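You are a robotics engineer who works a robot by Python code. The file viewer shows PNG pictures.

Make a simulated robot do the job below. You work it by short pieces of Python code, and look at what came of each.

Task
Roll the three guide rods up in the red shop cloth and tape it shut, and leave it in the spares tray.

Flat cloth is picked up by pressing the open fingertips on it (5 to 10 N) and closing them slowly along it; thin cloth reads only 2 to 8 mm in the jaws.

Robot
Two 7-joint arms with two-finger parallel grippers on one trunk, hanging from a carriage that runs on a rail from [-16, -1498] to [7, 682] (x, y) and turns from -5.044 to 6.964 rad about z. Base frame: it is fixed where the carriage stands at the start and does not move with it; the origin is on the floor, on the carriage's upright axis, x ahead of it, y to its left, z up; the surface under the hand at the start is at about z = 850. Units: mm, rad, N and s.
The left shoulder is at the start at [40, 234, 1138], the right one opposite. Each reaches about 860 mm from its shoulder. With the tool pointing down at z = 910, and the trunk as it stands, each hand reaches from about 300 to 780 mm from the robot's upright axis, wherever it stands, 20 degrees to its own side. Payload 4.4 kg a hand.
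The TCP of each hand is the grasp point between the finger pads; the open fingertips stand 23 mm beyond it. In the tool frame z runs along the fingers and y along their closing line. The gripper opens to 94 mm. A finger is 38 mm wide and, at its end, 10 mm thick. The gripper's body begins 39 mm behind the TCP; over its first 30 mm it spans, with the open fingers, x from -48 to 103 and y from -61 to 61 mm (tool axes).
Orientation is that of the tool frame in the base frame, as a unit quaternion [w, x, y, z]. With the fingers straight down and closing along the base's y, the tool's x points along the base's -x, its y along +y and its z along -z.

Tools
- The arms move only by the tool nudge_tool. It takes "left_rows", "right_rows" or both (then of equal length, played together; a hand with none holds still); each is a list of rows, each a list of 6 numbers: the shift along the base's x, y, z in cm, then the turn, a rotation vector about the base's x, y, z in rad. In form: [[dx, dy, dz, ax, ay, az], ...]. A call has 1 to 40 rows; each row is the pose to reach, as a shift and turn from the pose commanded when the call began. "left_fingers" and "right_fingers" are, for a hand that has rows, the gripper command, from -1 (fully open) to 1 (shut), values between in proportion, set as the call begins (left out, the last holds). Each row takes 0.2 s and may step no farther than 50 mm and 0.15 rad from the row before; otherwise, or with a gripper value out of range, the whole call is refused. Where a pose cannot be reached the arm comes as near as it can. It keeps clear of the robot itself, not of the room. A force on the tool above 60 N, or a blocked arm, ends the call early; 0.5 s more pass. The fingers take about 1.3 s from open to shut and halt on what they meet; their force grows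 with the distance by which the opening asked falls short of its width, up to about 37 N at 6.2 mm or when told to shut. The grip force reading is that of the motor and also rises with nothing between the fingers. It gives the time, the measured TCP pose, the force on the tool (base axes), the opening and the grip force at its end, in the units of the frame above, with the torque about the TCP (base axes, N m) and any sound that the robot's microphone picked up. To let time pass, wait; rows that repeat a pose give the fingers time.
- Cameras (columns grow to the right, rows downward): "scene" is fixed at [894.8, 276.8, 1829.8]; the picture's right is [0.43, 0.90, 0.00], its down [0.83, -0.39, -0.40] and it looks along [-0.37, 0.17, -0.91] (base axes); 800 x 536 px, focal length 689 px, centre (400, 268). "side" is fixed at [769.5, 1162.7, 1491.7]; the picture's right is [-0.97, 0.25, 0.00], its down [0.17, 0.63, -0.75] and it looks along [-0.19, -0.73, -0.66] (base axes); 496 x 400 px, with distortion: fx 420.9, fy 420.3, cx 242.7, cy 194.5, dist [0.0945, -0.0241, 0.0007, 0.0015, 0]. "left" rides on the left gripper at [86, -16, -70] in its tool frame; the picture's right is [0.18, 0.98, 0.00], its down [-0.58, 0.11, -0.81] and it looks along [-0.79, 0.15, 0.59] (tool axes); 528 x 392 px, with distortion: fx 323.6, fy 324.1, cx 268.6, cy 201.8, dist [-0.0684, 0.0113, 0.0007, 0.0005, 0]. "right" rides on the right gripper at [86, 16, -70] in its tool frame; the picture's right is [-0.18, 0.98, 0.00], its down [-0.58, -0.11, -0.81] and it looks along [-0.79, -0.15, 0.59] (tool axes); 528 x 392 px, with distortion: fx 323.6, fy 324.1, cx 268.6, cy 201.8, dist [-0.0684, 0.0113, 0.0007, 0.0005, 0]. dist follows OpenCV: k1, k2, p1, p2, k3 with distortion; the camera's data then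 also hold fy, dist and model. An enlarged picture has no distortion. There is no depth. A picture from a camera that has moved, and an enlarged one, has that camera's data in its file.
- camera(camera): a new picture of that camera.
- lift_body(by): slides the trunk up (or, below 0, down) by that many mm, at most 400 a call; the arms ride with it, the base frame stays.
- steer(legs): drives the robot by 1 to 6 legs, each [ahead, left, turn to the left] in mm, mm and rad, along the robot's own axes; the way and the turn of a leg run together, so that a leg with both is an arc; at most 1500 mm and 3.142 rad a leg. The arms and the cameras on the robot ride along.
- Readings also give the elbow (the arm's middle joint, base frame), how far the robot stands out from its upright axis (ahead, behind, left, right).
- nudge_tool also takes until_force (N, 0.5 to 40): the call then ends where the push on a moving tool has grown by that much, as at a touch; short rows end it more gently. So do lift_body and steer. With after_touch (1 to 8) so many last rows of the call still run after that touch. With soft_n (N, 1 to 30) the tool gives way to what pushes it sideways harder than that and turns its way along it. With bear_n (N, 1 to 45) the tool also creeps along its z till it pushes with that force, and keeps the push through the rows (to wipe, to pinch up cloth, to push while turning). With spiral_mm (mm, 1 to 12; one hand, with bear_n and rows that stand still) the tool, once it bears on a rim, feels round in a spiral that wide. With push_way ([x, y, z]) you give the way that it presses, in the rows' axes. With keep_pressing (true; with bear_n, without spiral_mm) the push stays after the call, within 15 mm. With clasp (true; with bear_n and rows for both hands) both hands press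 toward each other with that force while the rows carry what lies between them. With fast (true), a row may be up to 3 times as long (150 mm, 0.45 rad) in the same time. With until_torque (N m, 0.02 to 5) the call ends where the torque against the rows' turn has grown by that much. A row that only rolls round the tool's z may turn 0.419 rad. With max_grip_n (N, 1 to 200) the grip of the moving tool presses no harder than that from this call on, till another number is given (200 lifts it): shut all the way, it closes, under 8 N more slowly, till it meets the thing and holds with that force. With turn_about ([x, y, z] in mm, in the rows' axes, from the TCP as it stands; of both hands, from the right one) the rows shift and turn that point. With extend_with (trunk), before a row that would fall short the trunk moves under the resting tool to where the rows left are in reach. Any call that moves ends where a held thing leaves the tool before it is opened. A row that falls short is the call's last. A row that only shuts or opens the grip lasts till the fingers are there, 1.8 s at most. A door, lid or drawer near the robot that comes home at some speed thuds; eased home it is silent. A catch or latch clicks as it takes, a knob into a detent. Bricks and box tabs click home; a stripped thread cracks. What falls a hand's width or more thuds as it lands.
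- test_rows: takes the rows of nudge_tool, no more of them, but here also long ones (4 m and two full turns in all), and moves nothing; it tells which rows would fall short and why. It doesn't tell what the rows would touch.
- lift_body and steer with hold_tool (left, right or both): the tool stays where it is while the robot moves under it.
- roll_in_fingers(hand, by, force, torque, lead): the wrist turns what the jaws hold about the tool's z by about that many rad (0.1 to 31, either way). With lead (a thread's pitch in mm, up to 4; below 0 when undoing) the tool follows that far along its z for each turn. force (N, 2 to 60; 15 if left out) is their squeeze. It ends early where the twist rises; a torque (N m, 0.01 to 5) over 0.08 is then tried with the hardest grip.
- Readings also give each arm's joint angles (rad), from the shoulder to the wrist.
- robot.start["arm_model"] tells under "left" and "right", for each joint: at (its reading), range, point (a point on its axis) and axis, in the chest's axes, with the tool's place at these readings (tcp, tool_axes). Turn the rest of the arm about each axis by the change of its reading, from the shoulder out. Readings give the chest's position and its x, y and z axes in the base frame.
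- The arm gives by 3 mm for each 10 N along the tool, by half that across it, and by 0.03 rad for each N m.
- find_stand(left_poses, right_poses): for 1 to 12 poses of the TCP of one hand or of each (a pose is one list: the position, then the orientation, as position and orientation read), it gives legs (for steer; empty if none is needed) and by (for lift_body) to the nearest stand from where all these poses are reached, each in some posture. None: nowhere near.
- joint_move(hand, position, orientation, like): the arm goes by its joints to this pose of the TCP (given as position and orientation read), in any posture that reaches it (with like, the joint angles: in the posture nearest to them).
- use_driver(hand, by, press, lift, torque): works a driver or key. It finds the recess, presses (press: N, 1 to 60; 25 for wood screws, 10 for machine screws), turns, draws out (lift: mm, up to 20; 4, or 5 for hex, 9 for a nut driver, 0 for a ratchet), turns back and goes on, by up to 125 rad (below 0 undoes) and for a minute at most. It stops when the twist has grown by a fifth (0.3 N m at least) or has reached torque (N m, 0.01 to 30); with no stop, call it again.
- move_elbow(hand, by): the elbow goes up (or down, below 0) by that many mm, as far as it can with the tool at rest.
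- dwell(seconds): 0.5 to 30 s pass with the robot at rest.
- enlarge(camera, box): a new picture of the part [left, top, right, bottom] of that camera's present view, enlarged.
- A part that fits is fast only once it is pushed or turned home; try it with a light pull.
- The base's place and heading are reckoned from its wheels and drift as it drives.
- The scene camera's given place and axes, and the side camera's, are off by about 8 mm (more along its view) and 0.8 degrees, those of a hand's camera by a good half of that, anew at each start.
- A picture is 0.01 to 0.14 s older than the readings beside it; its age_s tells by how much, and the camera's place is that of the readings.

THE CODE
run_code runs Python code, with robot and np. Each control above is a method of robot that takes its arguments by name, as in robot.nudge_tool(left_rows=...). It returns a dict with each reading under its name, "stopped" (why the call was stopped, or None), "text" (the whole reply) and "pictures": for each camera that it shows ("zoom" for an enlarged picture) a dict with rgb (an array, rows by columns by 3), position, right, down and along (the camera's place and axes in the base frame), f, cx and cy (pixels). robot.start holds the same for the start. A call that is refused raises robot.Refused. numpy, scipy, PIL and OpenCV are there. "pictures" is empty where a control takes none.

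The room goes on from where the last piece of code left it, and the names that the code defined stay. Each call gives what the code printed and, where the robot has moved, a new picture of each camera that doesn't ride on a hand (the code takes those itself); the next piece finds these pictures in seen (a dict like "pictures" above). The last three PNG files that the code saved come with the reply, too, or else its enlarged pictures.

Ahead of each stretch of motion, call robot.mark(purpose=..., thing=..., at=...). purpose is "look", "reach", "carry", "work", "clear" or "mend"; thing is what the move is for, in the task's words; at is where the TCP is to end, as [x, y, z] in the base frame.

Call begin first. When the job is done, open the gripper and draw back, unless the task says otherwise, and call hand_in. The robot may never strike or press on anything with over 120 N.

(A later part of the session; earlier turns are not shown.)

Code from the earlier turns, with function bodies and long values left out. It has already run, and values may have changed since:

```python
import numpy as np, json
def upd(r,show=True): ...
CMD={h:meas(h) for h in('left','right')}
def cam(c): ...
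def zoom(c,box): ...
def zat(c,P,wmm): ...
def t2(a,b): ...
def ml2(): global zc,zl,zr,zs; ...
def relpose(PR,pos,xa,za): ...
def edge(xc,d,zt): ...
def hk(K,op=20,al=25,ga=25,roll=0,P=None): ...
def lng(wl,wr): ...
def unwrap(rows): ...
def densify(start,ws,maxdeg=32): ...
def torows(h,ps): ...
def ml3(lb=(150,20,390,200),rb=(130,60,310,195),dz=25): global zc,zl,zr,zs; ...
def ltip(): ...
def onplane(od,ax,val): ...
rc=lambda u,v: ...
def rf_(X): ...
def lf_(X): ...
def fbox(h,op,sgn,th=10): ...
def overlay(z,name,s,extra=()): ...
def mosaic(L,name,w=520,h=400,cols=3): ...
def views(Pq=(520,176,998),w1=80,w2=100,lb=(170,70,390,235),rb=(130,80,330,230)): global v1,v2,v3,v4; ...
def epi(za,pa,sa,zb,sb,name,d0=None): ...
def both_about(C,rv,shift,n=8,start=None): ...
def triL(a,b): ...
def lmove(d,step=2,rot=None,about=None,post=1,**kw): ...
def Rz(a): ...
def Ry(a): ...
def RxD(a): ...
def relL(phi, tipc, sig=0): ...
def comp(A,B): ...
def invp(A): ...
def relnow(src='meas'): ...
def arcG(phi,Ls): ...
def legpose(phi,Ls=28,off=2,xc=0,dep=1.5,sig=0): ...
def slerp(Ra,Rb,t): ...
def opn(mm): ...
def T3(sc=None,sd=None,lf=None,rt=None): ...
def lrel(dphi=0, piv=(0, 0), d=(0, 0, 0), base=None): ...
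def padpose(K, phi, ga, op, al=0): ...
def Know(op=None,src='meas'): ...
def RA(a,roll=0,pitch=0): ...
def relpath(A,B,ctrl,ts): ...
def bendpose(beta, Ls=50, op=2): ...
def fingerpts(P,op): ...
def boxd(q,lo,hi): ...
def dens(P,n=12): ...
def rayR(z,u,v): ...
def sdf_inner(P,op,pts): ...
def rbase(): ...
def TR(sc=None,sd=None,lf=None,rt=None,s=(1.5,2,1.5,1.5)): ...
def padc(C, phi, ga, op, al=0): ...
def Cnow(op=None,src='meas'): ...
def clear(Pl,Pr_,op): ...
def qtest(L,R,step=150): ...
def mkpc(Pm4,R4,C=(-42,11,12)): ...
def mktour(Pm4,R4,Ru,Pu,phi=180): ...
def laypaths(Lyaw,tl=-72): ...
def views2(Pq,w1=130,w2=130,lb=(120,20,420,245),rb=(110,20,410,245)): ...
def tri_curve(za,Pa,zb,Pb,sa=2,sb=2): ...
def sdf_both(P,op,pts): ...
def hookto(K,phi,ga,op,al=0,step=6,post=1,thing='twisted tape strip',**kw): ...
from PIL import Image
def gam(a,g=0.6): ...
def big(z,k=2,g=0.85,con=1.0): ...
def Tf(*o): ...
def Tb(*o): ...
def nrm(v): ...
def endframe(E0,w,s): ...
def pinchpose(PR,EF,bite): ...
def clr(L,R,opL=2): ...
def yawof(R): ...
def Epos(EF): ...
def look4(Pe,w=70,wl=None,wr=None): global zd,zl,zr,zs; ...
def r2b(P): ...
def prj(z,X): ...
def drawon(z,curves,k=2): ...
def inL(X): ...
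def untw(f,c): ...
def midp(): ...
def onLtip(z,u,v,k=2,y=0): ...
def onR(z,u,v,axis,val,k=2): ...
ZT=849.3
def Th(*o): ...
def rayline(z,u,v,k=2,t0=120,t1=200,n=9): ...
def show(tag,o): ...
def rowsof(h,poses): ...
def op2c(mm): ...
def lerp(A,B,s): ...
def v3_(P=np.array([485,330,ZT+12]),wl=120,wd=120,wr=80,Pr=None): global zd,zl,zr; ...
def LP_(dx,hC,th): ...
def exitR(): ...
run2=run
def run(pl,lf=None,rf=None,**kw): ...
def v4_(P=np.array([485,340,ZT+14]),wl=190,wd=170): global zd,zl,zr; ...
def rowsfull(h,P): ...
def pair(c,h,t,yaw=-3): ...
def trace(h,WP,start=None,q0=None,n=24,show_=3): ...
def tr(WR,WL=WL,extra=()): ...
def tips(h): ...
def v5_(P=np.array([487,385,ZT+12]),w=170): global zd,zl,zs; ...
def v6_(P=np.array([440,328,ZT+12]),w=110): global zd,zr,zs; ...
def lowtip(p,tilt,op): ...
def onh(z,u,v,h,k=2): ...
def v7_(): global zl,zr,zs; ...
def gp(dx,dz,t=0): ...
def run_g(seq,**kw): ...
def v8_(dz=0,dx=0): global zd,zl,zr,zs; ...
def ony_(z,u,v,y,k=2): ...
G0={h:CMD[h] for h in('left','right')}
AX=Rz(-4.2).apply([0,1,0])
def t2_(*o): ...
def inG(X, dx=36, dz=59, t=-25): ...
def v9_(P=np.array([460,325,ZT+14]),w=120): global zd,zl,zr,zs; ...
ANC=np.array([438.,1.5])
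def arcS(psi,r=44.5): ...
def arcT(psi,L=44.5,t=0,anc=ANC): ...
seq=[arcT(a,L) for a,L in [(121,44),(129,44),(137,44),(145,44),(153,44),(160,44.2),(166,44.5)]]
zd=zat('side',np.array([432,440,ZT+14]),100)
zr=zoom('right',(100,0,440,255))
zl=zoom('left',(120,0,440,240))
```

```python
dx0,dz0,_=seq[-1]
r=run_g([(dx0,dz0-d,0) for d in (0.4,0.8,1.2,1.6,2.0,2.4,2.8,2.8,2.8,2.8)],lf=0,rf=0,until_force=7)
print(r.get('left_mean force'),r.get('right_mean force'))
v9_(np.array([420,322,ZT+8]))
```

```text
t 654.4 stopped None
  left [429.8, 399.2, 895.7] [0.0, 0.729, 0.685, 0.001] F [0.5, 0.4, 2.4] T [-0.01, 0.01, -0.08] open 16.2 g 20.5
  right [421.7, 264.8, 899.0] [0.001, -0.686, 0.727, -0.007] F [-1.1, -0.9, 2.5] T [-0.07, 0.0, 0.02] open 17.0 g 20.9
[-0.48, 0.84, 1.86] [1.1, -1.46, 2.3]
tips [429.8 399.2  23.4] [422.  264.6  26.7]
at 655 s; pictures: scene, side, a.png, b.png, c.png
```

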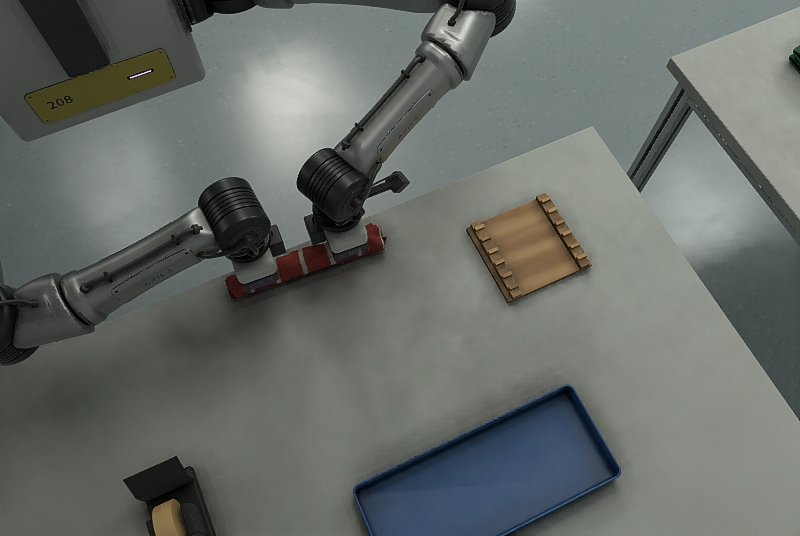

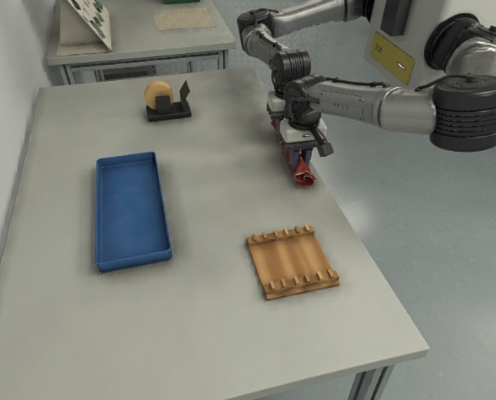

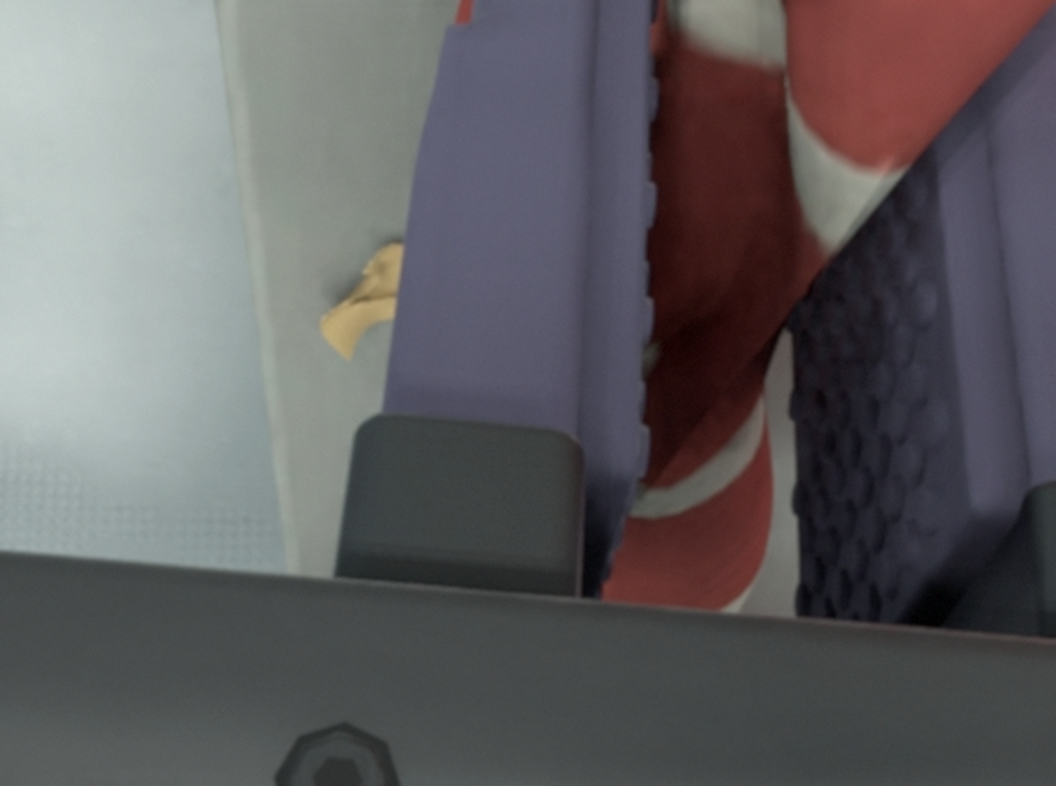

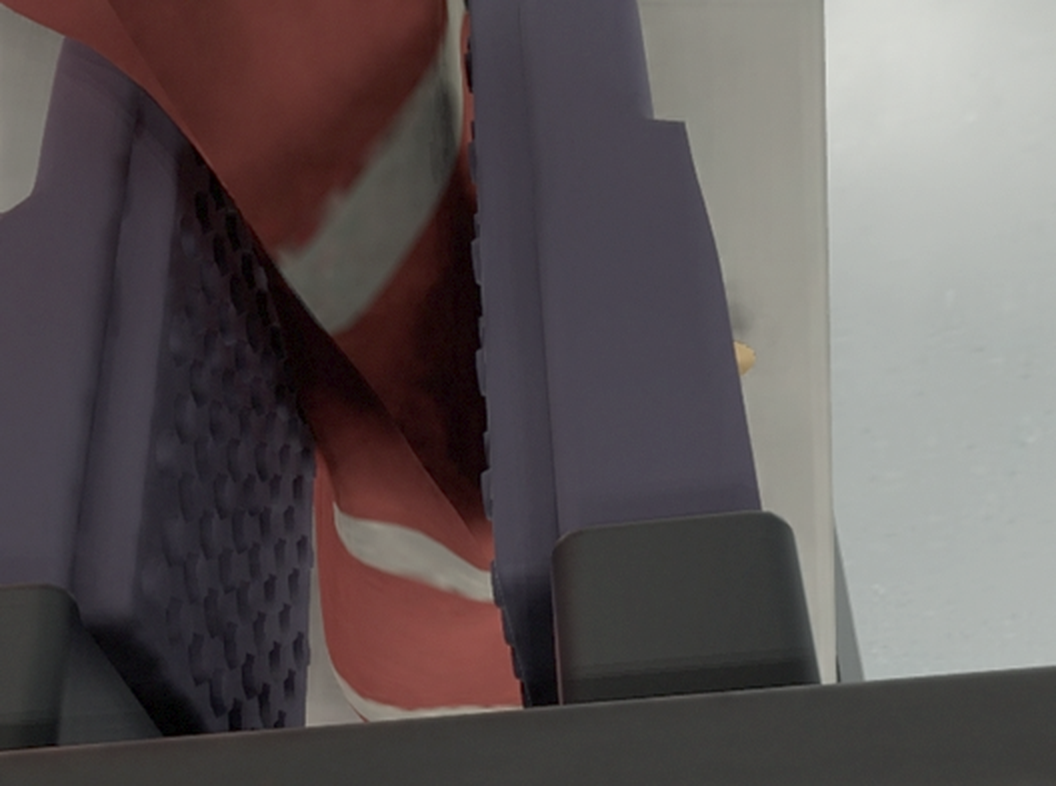

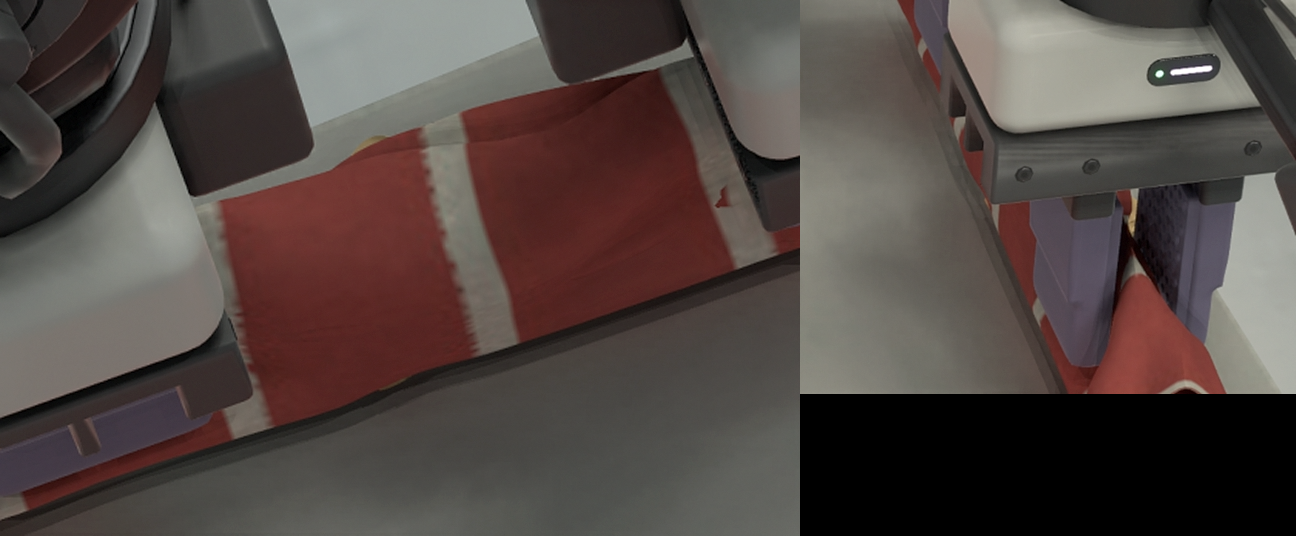

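```python
r=run_g([(dx0,dz0-d,0) for d in (3.2,3.6,4.0,4.4,4.8,4.8,4.8,4.8)],until_force=7)
print(r.get('left_mean force'),r.get('right_mean force'),tips('left'),tips('right'))
seq=[(dx0,dz0-3,0),(dx0-1,dz0-0.5,0),(dx0-3,dz0+2,0),(dx0-6,dz0+3.5,0),(dx0-9,dz0+3.5,0),(dx0-12,dz0+3.5,0),(dx0-12,dz0+3.5,0),(dx0-12,dz0+3.5,0)]
r=run_g(seq); print(r.get('left_mean force'),r.get('right_mean force'))
v9_(np.array([415,322,ZT+8]))
```

```text
t 656.5 stopped None
  left [429.9, 400.1, 894.8] [0.0, 0.728, 0.686, 0.002] F [0.8, 2.6, 4.1] T [0.05, -0.02, -0.06] open 16.2 g 21.3
  right [421.8, 266.5, 897.6] [0.002, -0.686, 0.727, -0.008] F [-0.4, -2.5, 6.2] T [-0.11, -0.03, 0.04] open 17.1 g 20.6
[-0.03, 2.24, 3.93] [0.28, -2.57, 5.41] [430.  400.2  22.5] [422.1 266.3  25.3]
t 658.2 stopped None
  left [418.5, 399.5, 902.6] [0.002, 0.726, 0.687, 0.003] F [1.2, -0.5, 1.9] T [-0.02, -0.01, 0.13] open 6.0 g 19.6
  right [407.7, 267.4, 902.6] [-0.001, -0.685, 0.729, -0.002] F [-0.7, 0.3, -5.1] T [0.02, -0.01, -0.11] open 16.4 g 21.2
[0.95, -0.51, 2.13] [0.18, 0.7, -4.15]
tips [418.7 399.5  30.3] [407.7 267.3  30.3]
at 658 s; pictures: scene, side, a.png, b.png, c.png
```

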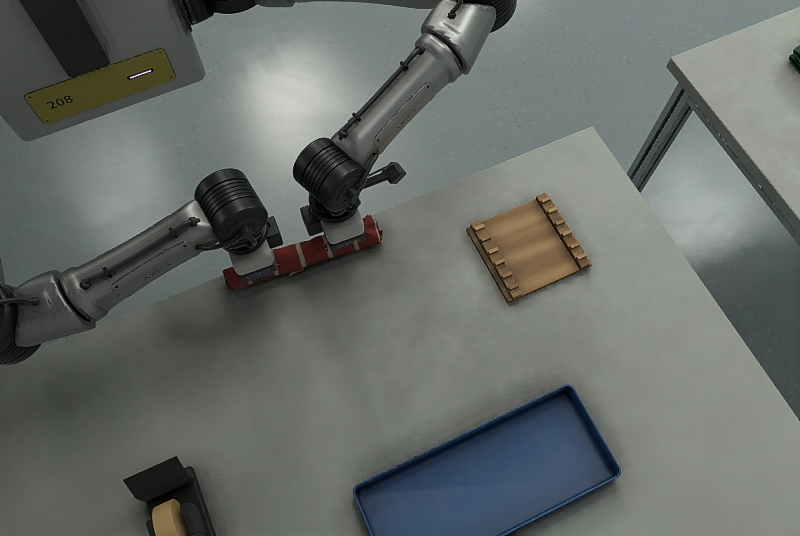

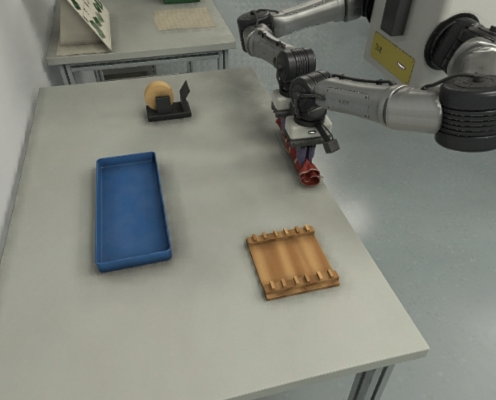

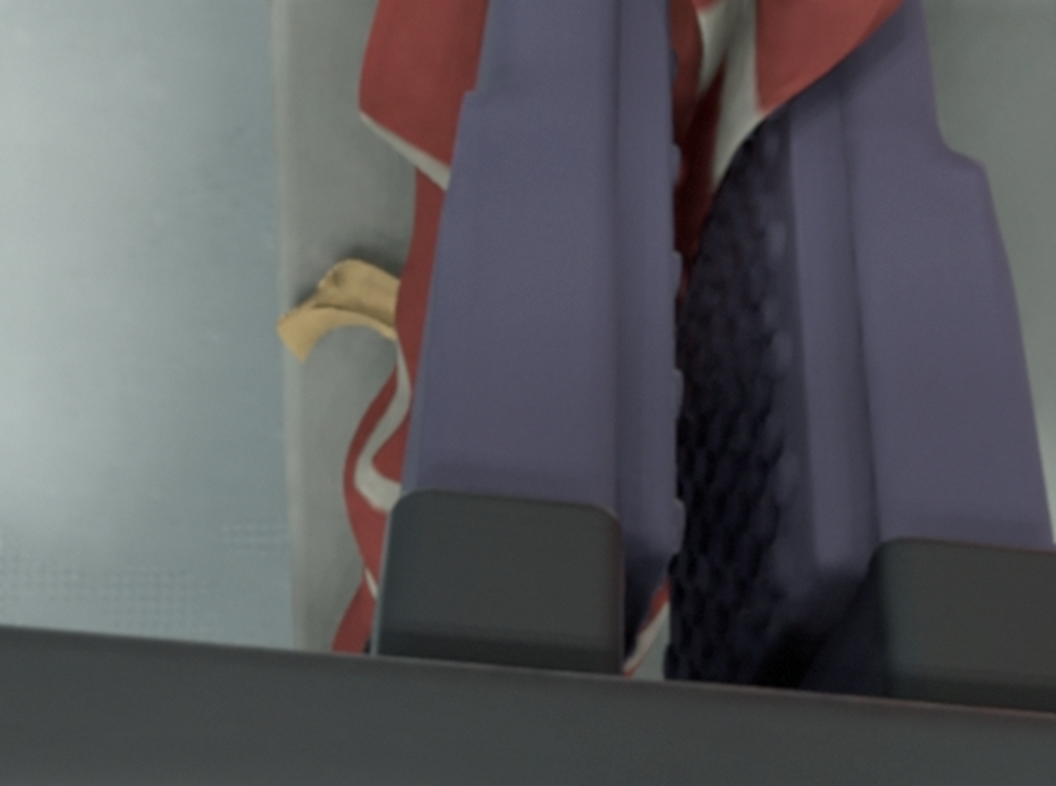

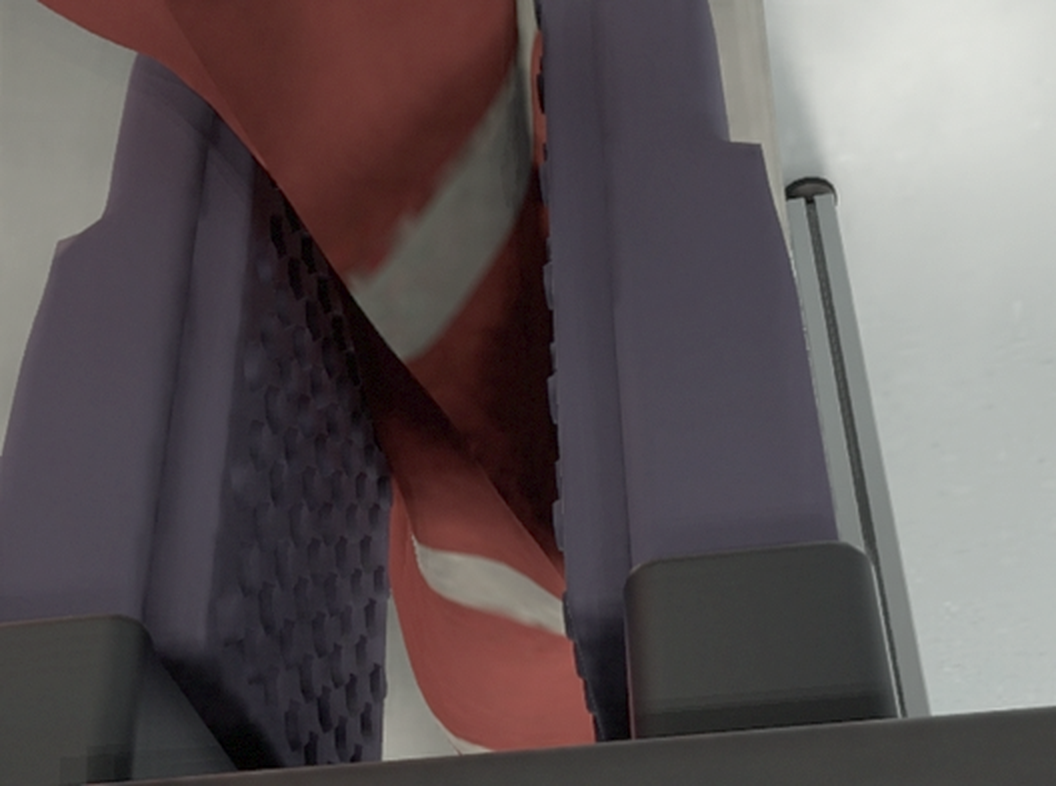

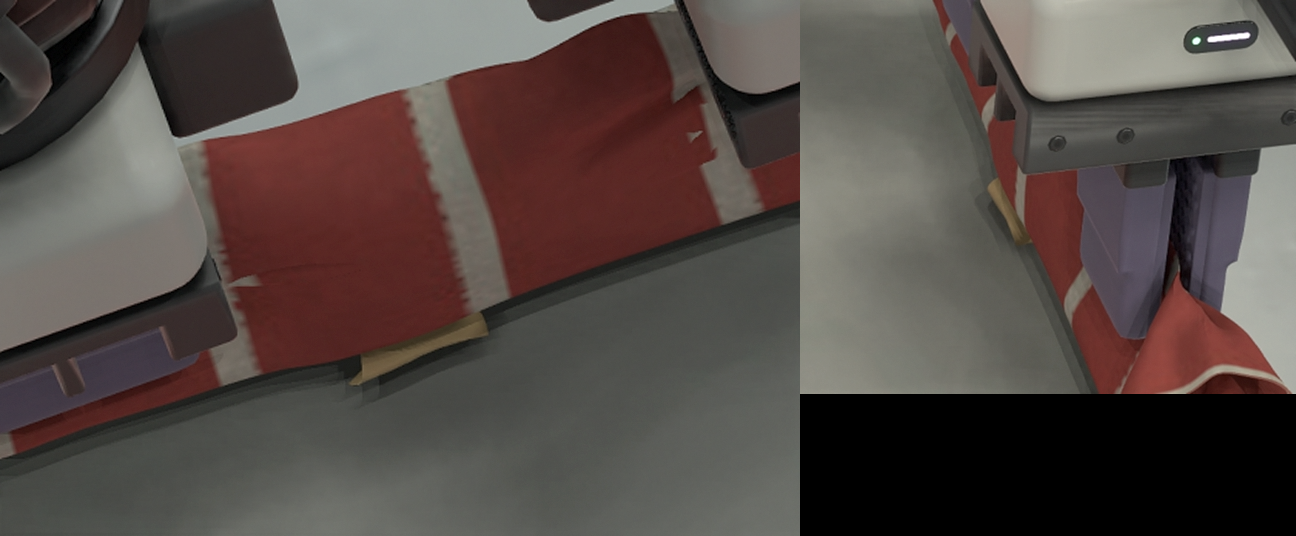

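```python
zd=zat('side',np.array([420,410,ZT+14]),170); big(zd,2,0.6).save('a.png')
zs=zat('scene',np.array([415,330,ZT+14]),300); big(zs,2,0.7).save('b.png')
zl=zoom('left',(120,0,440,250)); big(zl,2,0.7).save('c.png')
r=robot.dwell(seconds=0.5); upd(r); print(r.get('left_mean force'),r.get('right_mean force'))
```

```text
t 658.7 stopped None
  left [418.6, 399.5, 902.5] [0.002, 0.726, 0.687, 0.003] F [0.4, -1.4, 3.0] T [-0.05, -0.05, 0.09] open 6.0 g 19.9
  right [407.9, 267.4, 902.4] [-0.001, -0.685, 0.729, -0.002] F [0.3, 1.6, -4.4] T [0.02, -0.02, -0.16] open 16.4 g 21.0
[0.63, -0.91, 2.49] [0.55, 1.0, -4.31]
at 659 s; pictures: scene, side, a.png, b.png, c.png
```

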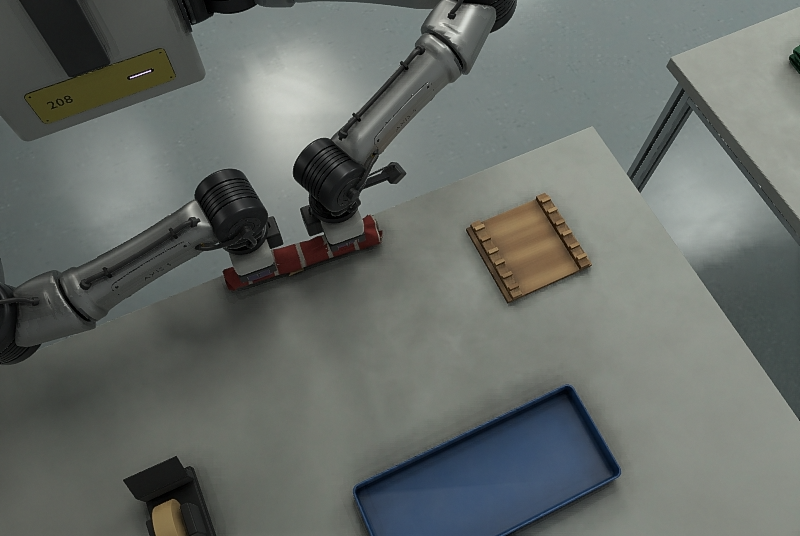

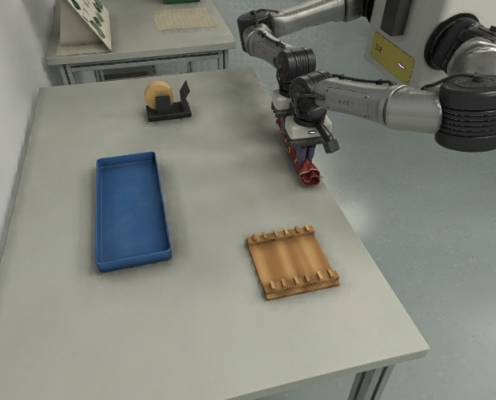

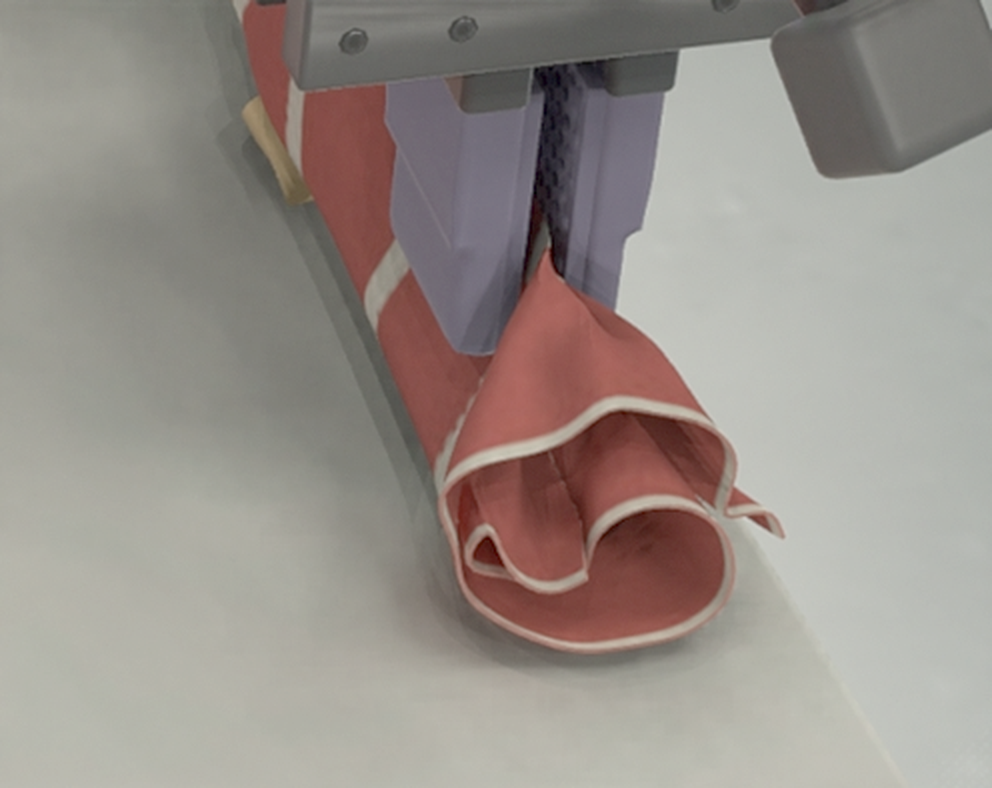

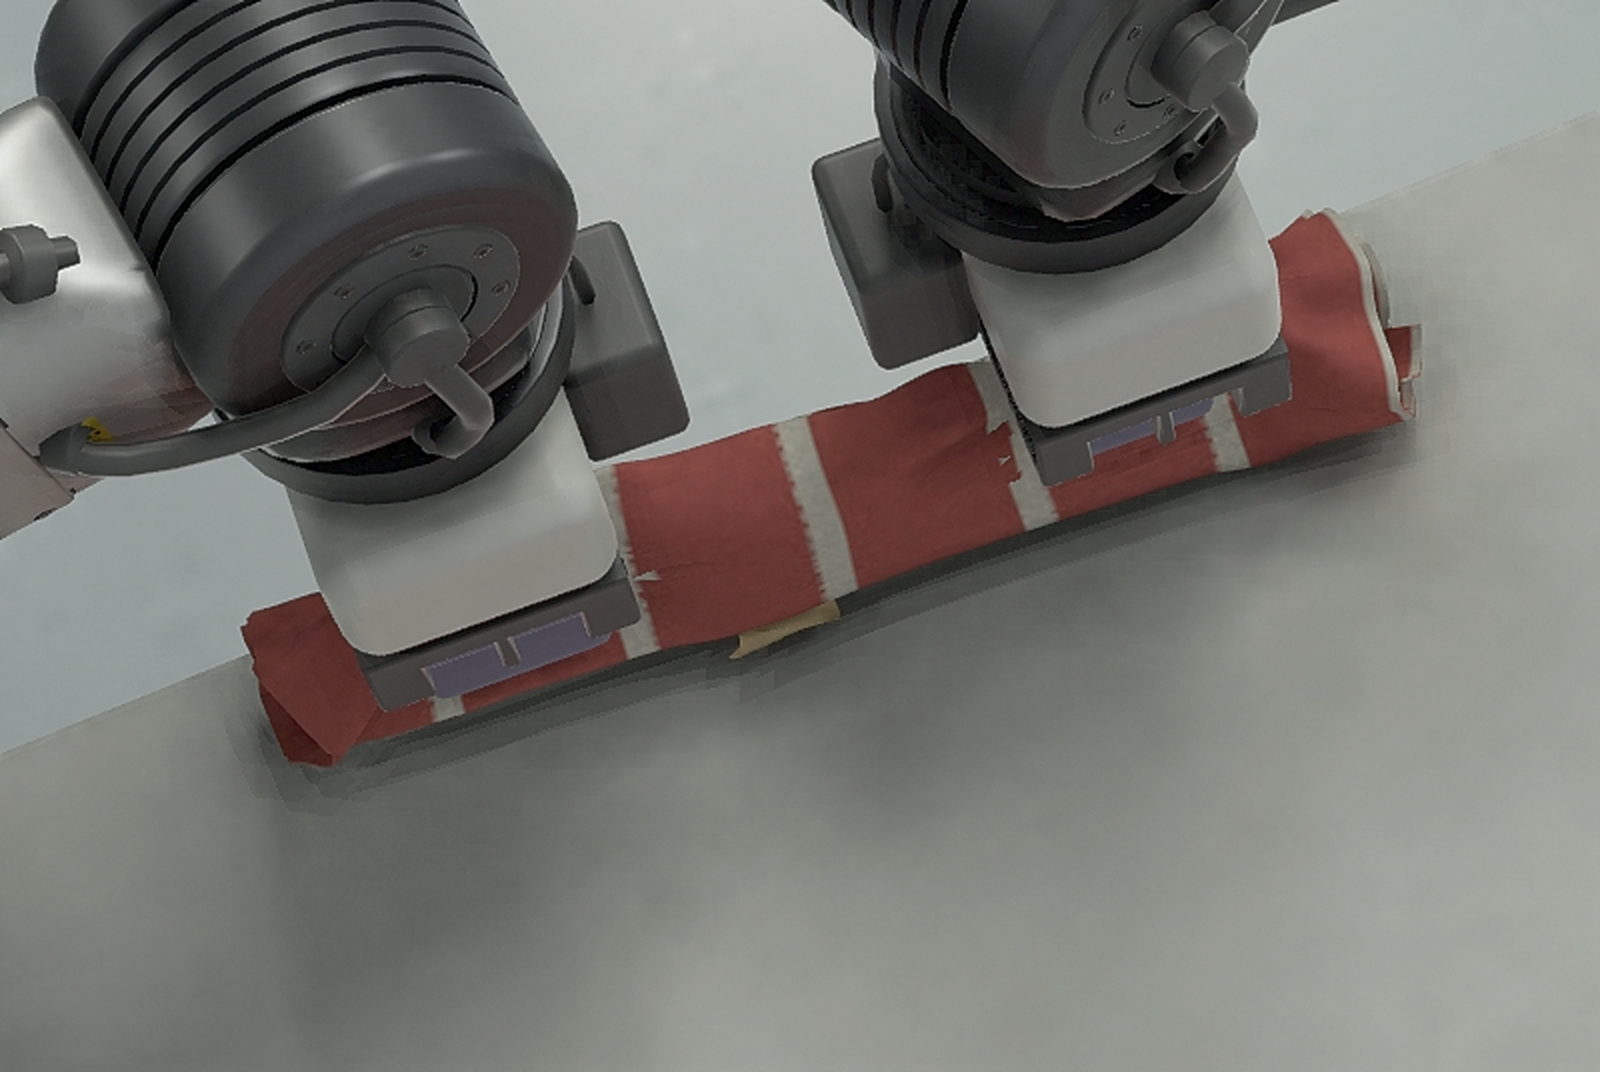

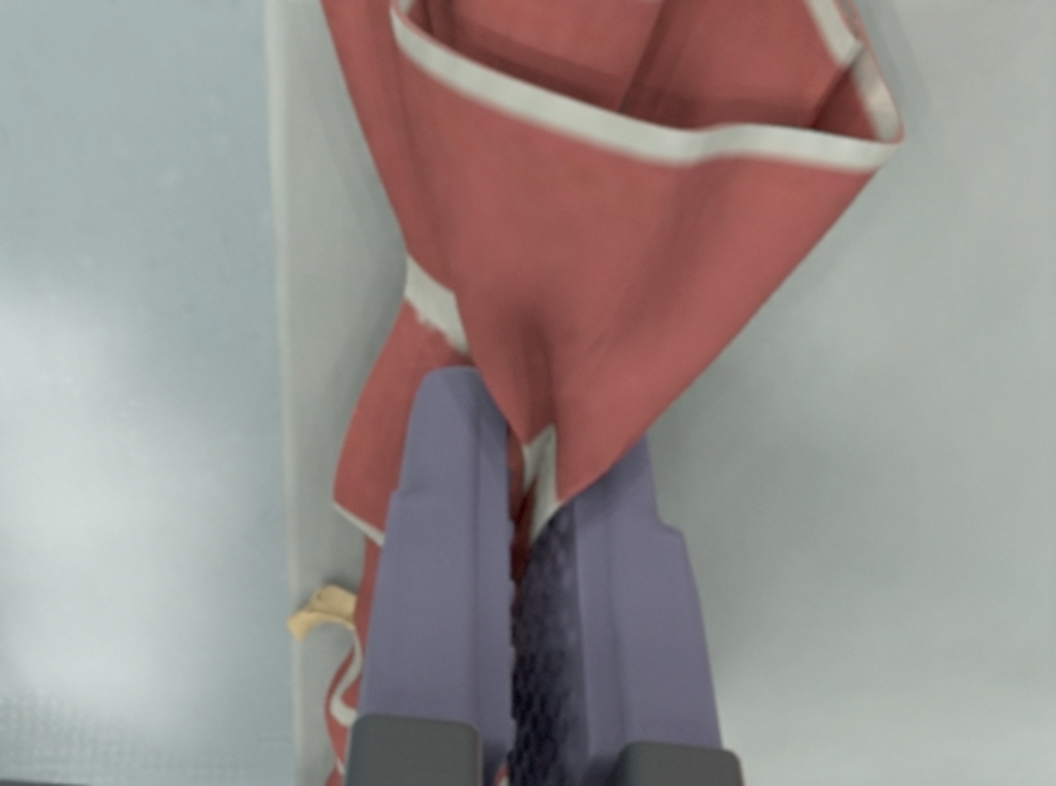

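```python
for u,v in [(732,657),(838,617),(836,602)]: print('fold',onh(zs,u,v,3),onh(zs,u,v,6))
for u,v in [(370,740),(450,717),(640,655),(840,595),(1040,523),(1235,470)]: print('front',onh(zs,u,v,10))
for u,v in [(0,750),(240,657),(1345,208),(1599,113)]: print('edge',onh(zs,u,v,0))
print('tape end',ony_(zl,290,628,322),ony_(zl,300,640,317),ony_(zl,330,590,333))
print('flap373',ony_(zl,335,503,378),inG(ony_(zl,335,503,378)))
print('flap415',ony_(zl,405,275,420),inG(ony_(zl,405,275,420)))
print('apex415',ony_(zl,540,520,414),inG(ony_(zl,540,520,414)))
zs2=zat('scene',np.array([432,320,ZT+6]),60); big(zs2,1,0.5).save('a.png')
zd2=zat('side',np.array([434,322,ZT+6]),60); big(zd2,2,0.5).save('b.png')
zl2=zat('left',np.array([400,335,ZT+12]),70); big(zl2,2,0.7).save('c.png')
```

```text
fold [428.3 306.6   3. ] [429.8 306.5   6. ]
fold [429.4 330.3   3. ] [430.8 330.2   6. ]
fold [425.9 331.3   3. ] [427.4 331.1   6. ]
front [416.9 231.3  10. ]
front [419.1 248.2  10. ]
front [422.9 289.1  10. ]
front [428.1 332.2  10. ]
front [430.8 377.   10. ]
front [437.1 419.5  10. ]
edge [380.8 159.9   0. ]
edge [382.1 212.6  -0. ]
edge [384.1 469.1   0. ]
edge [386.4 530.2   0. ]
tape end [385.1 322.    2.5] [386.9 317.    1.9] [393.2 333.    0.3]
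flap373 [395.8 378.   18.8] [-21.2  43.  -11.3]
flap415 [404.3 420.   19.7] [-16.1  85.5 -10.4]
apex415 [421.  414.   52.9] [ 1.1 81.  22.7]
at 659 s; pictures: a.png, b.png, c.png
```

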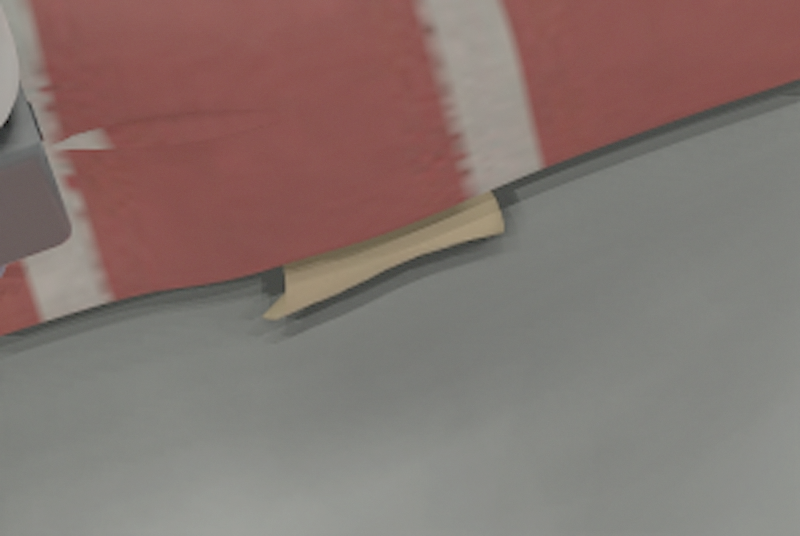

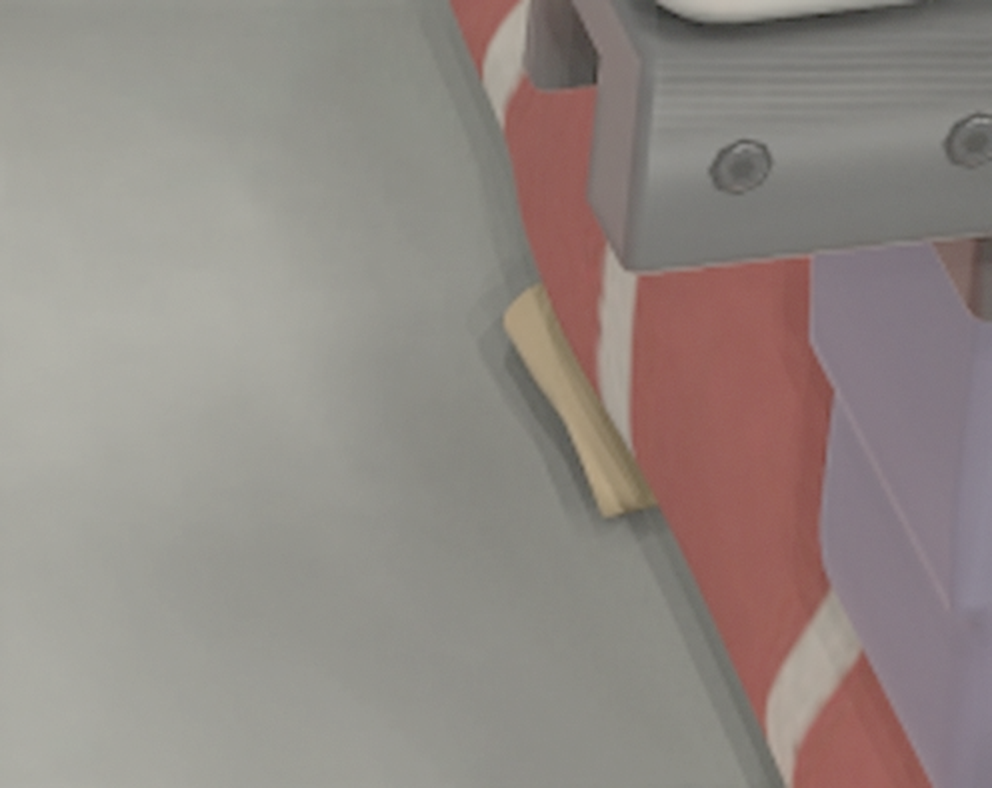

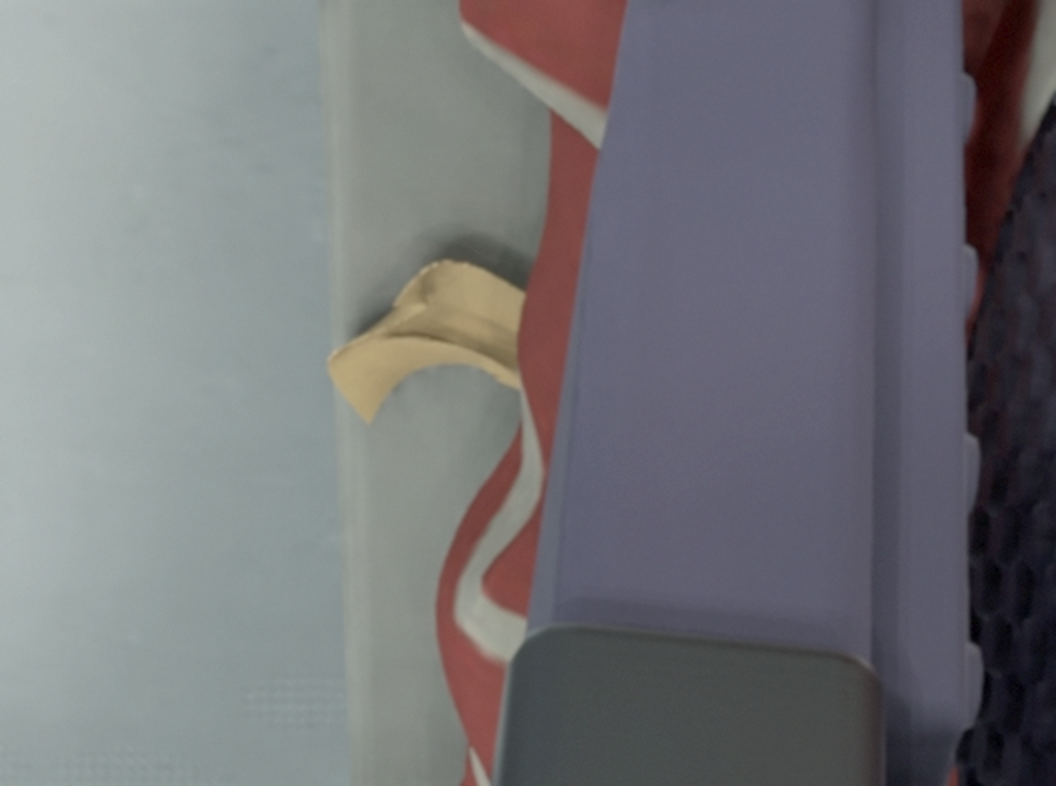

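```python
pL,RL_=CMD['left']
r=run2([(pL+[0.3*d,0,d],RL_) for d in (1.5,3,4.5,6,7.5,7.5,7.5,7.5)],None,max_grip_n=40)
print(r.get('left_mean force'),r.get('right_mean force'),tips('left'),tips('right'))
def v10_(c=(420,322),h=8):
    global zd,zs,zl,zr
    zd=zat('side',np.array([c[0],c[1]+75,ZT+h+8]),190); zs=zat('scene',np.array([c[0],c[1],ZT+h]),170); zl=cam('left'); zr=cam('right')
    big(zd,2,0.6).save('a.png'); big(zs,1,0.6).save('b.png')
    Image.fromarray(np.hstack([np.array(big(zl,2))[:560,200:800],np.array(big(zr,2,0.7))[:560,250:850]])).save('c.png')
v10_()
```

```text
t 660.4 stopped None
  left [420.6, 398.8, 908.1] [0.001, 0.726, 0.687, 0.003] F [0.0, 0.3, -4.5] T [0.09, 0.0, 0.08] open 3.9 g 37.1
  right [407.6, 266.9, 903.0] [-0.001, -0.684, 0.729, -0.002] F [1.2, 0.0, -1.8] T [0.1, -0.05, -0.2] open 16.4 g 21.2
[-0.8, -0.71, -4.57] [0.96, 0.21, -2.7] [420.7 398.9  35.8] [407.6 266.8  30.7]
at 660 s; pictures: scene, side, a.png, b.png, c.png
```

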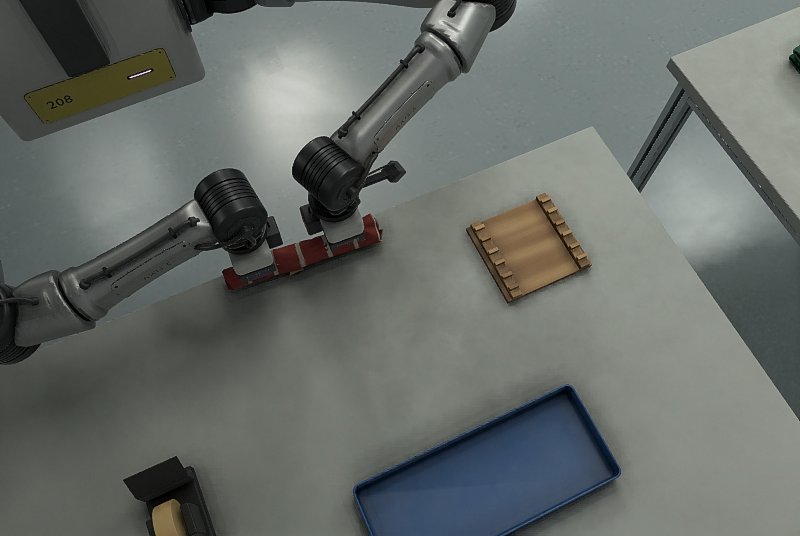

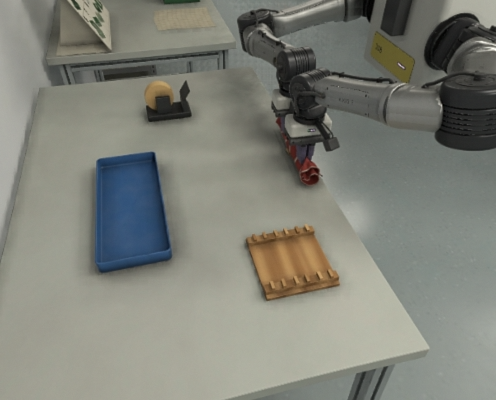

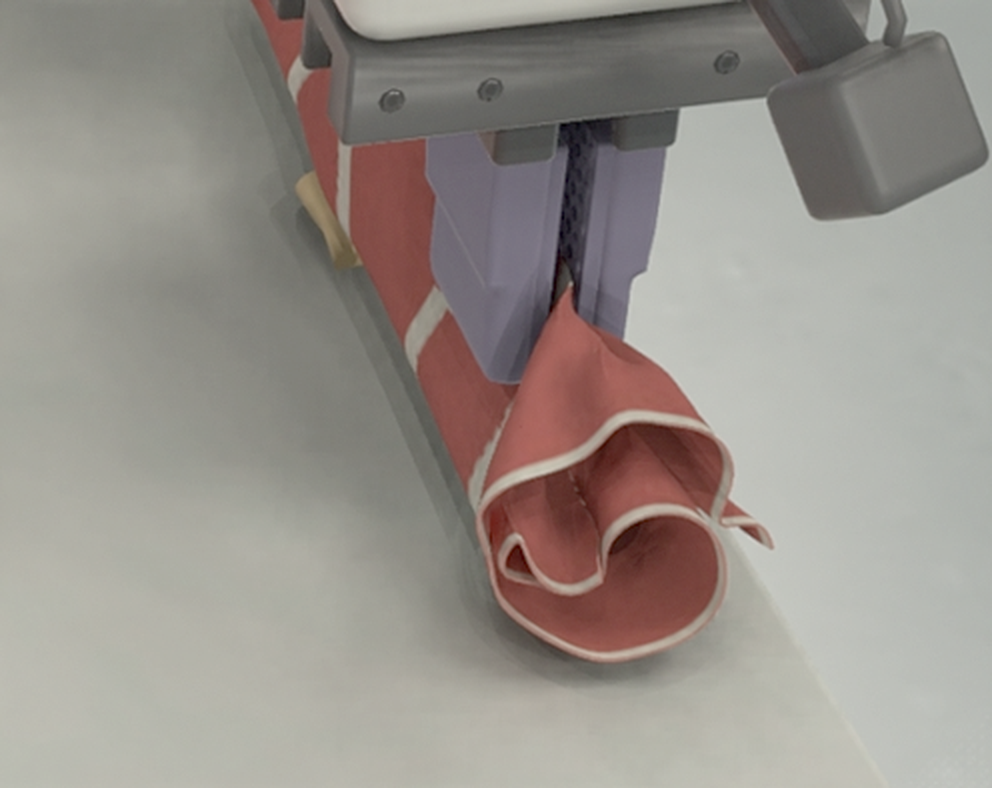

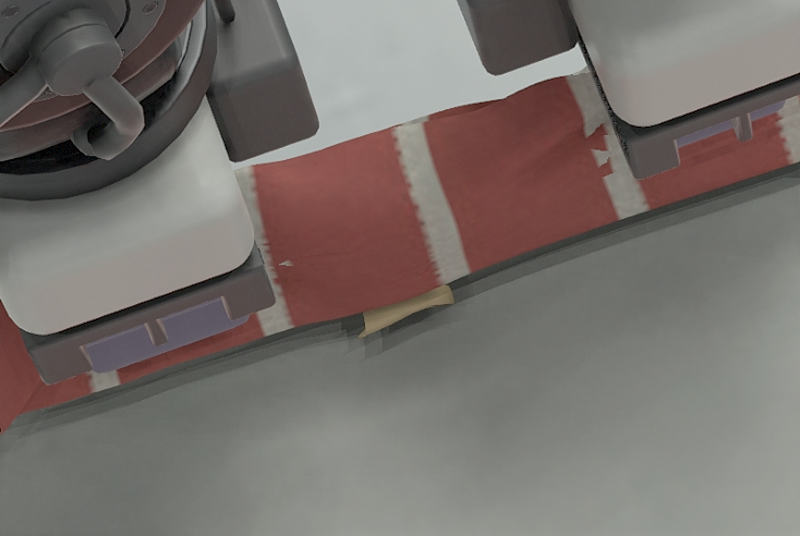

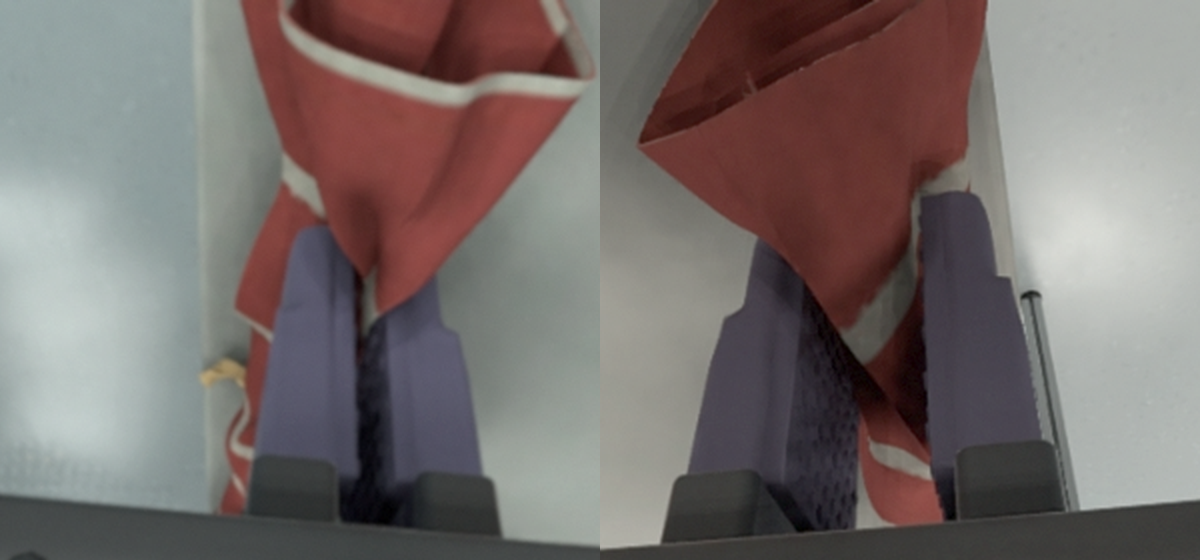

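```python
def shift2(seq,**kw):
    (pL,RL_),(pR,RR_)=CMD['left'],CMD['right']
    r=run2([(pL+np.array(d,float),RL_) for d in seq],[(pR+np.array(d,float),RR_) for d in seq],**kw)
    print(r.get('left_mean force'),r.get('right_mean force'),tips('left'),tips('right')); return r
robot.mark(purpose='mend',thing='peel the tape off the table with the roll',at=list(np.round(CMD['left'][0]+[-5,16,1],0)))
r=shift2([(-1,2,0.5),(-2,5,1),(-3,8.5,1),(-4,12,1),(-5,16,1),(-5,16,1),(-5,16,1)])
v10_()
```

```text
t 661.9 stopped None
  left [414.2, 415.7, 908.8] [0.001, 0.726, 0.687, 0.002] F [-1.7, -1.1, -4.2] T [0.06, 0.02, 0.05] open 3.8 g 36.6
  right [404.2, 282.2, 902.9] [-0.003, -0.685, 0.728, -0.002] F [0.7, 0.9, -2.0] T [0.05, -0.05, -0.2] open 16.4 g 21.2
[-0.69, -0.62, -4.4] [1.59, 0.07, -2.48] [414.3 415.7  36.5] [404.2 282.   30.6]
at 662 s; pictures: scene, side, a.png, b.png, c.png
```

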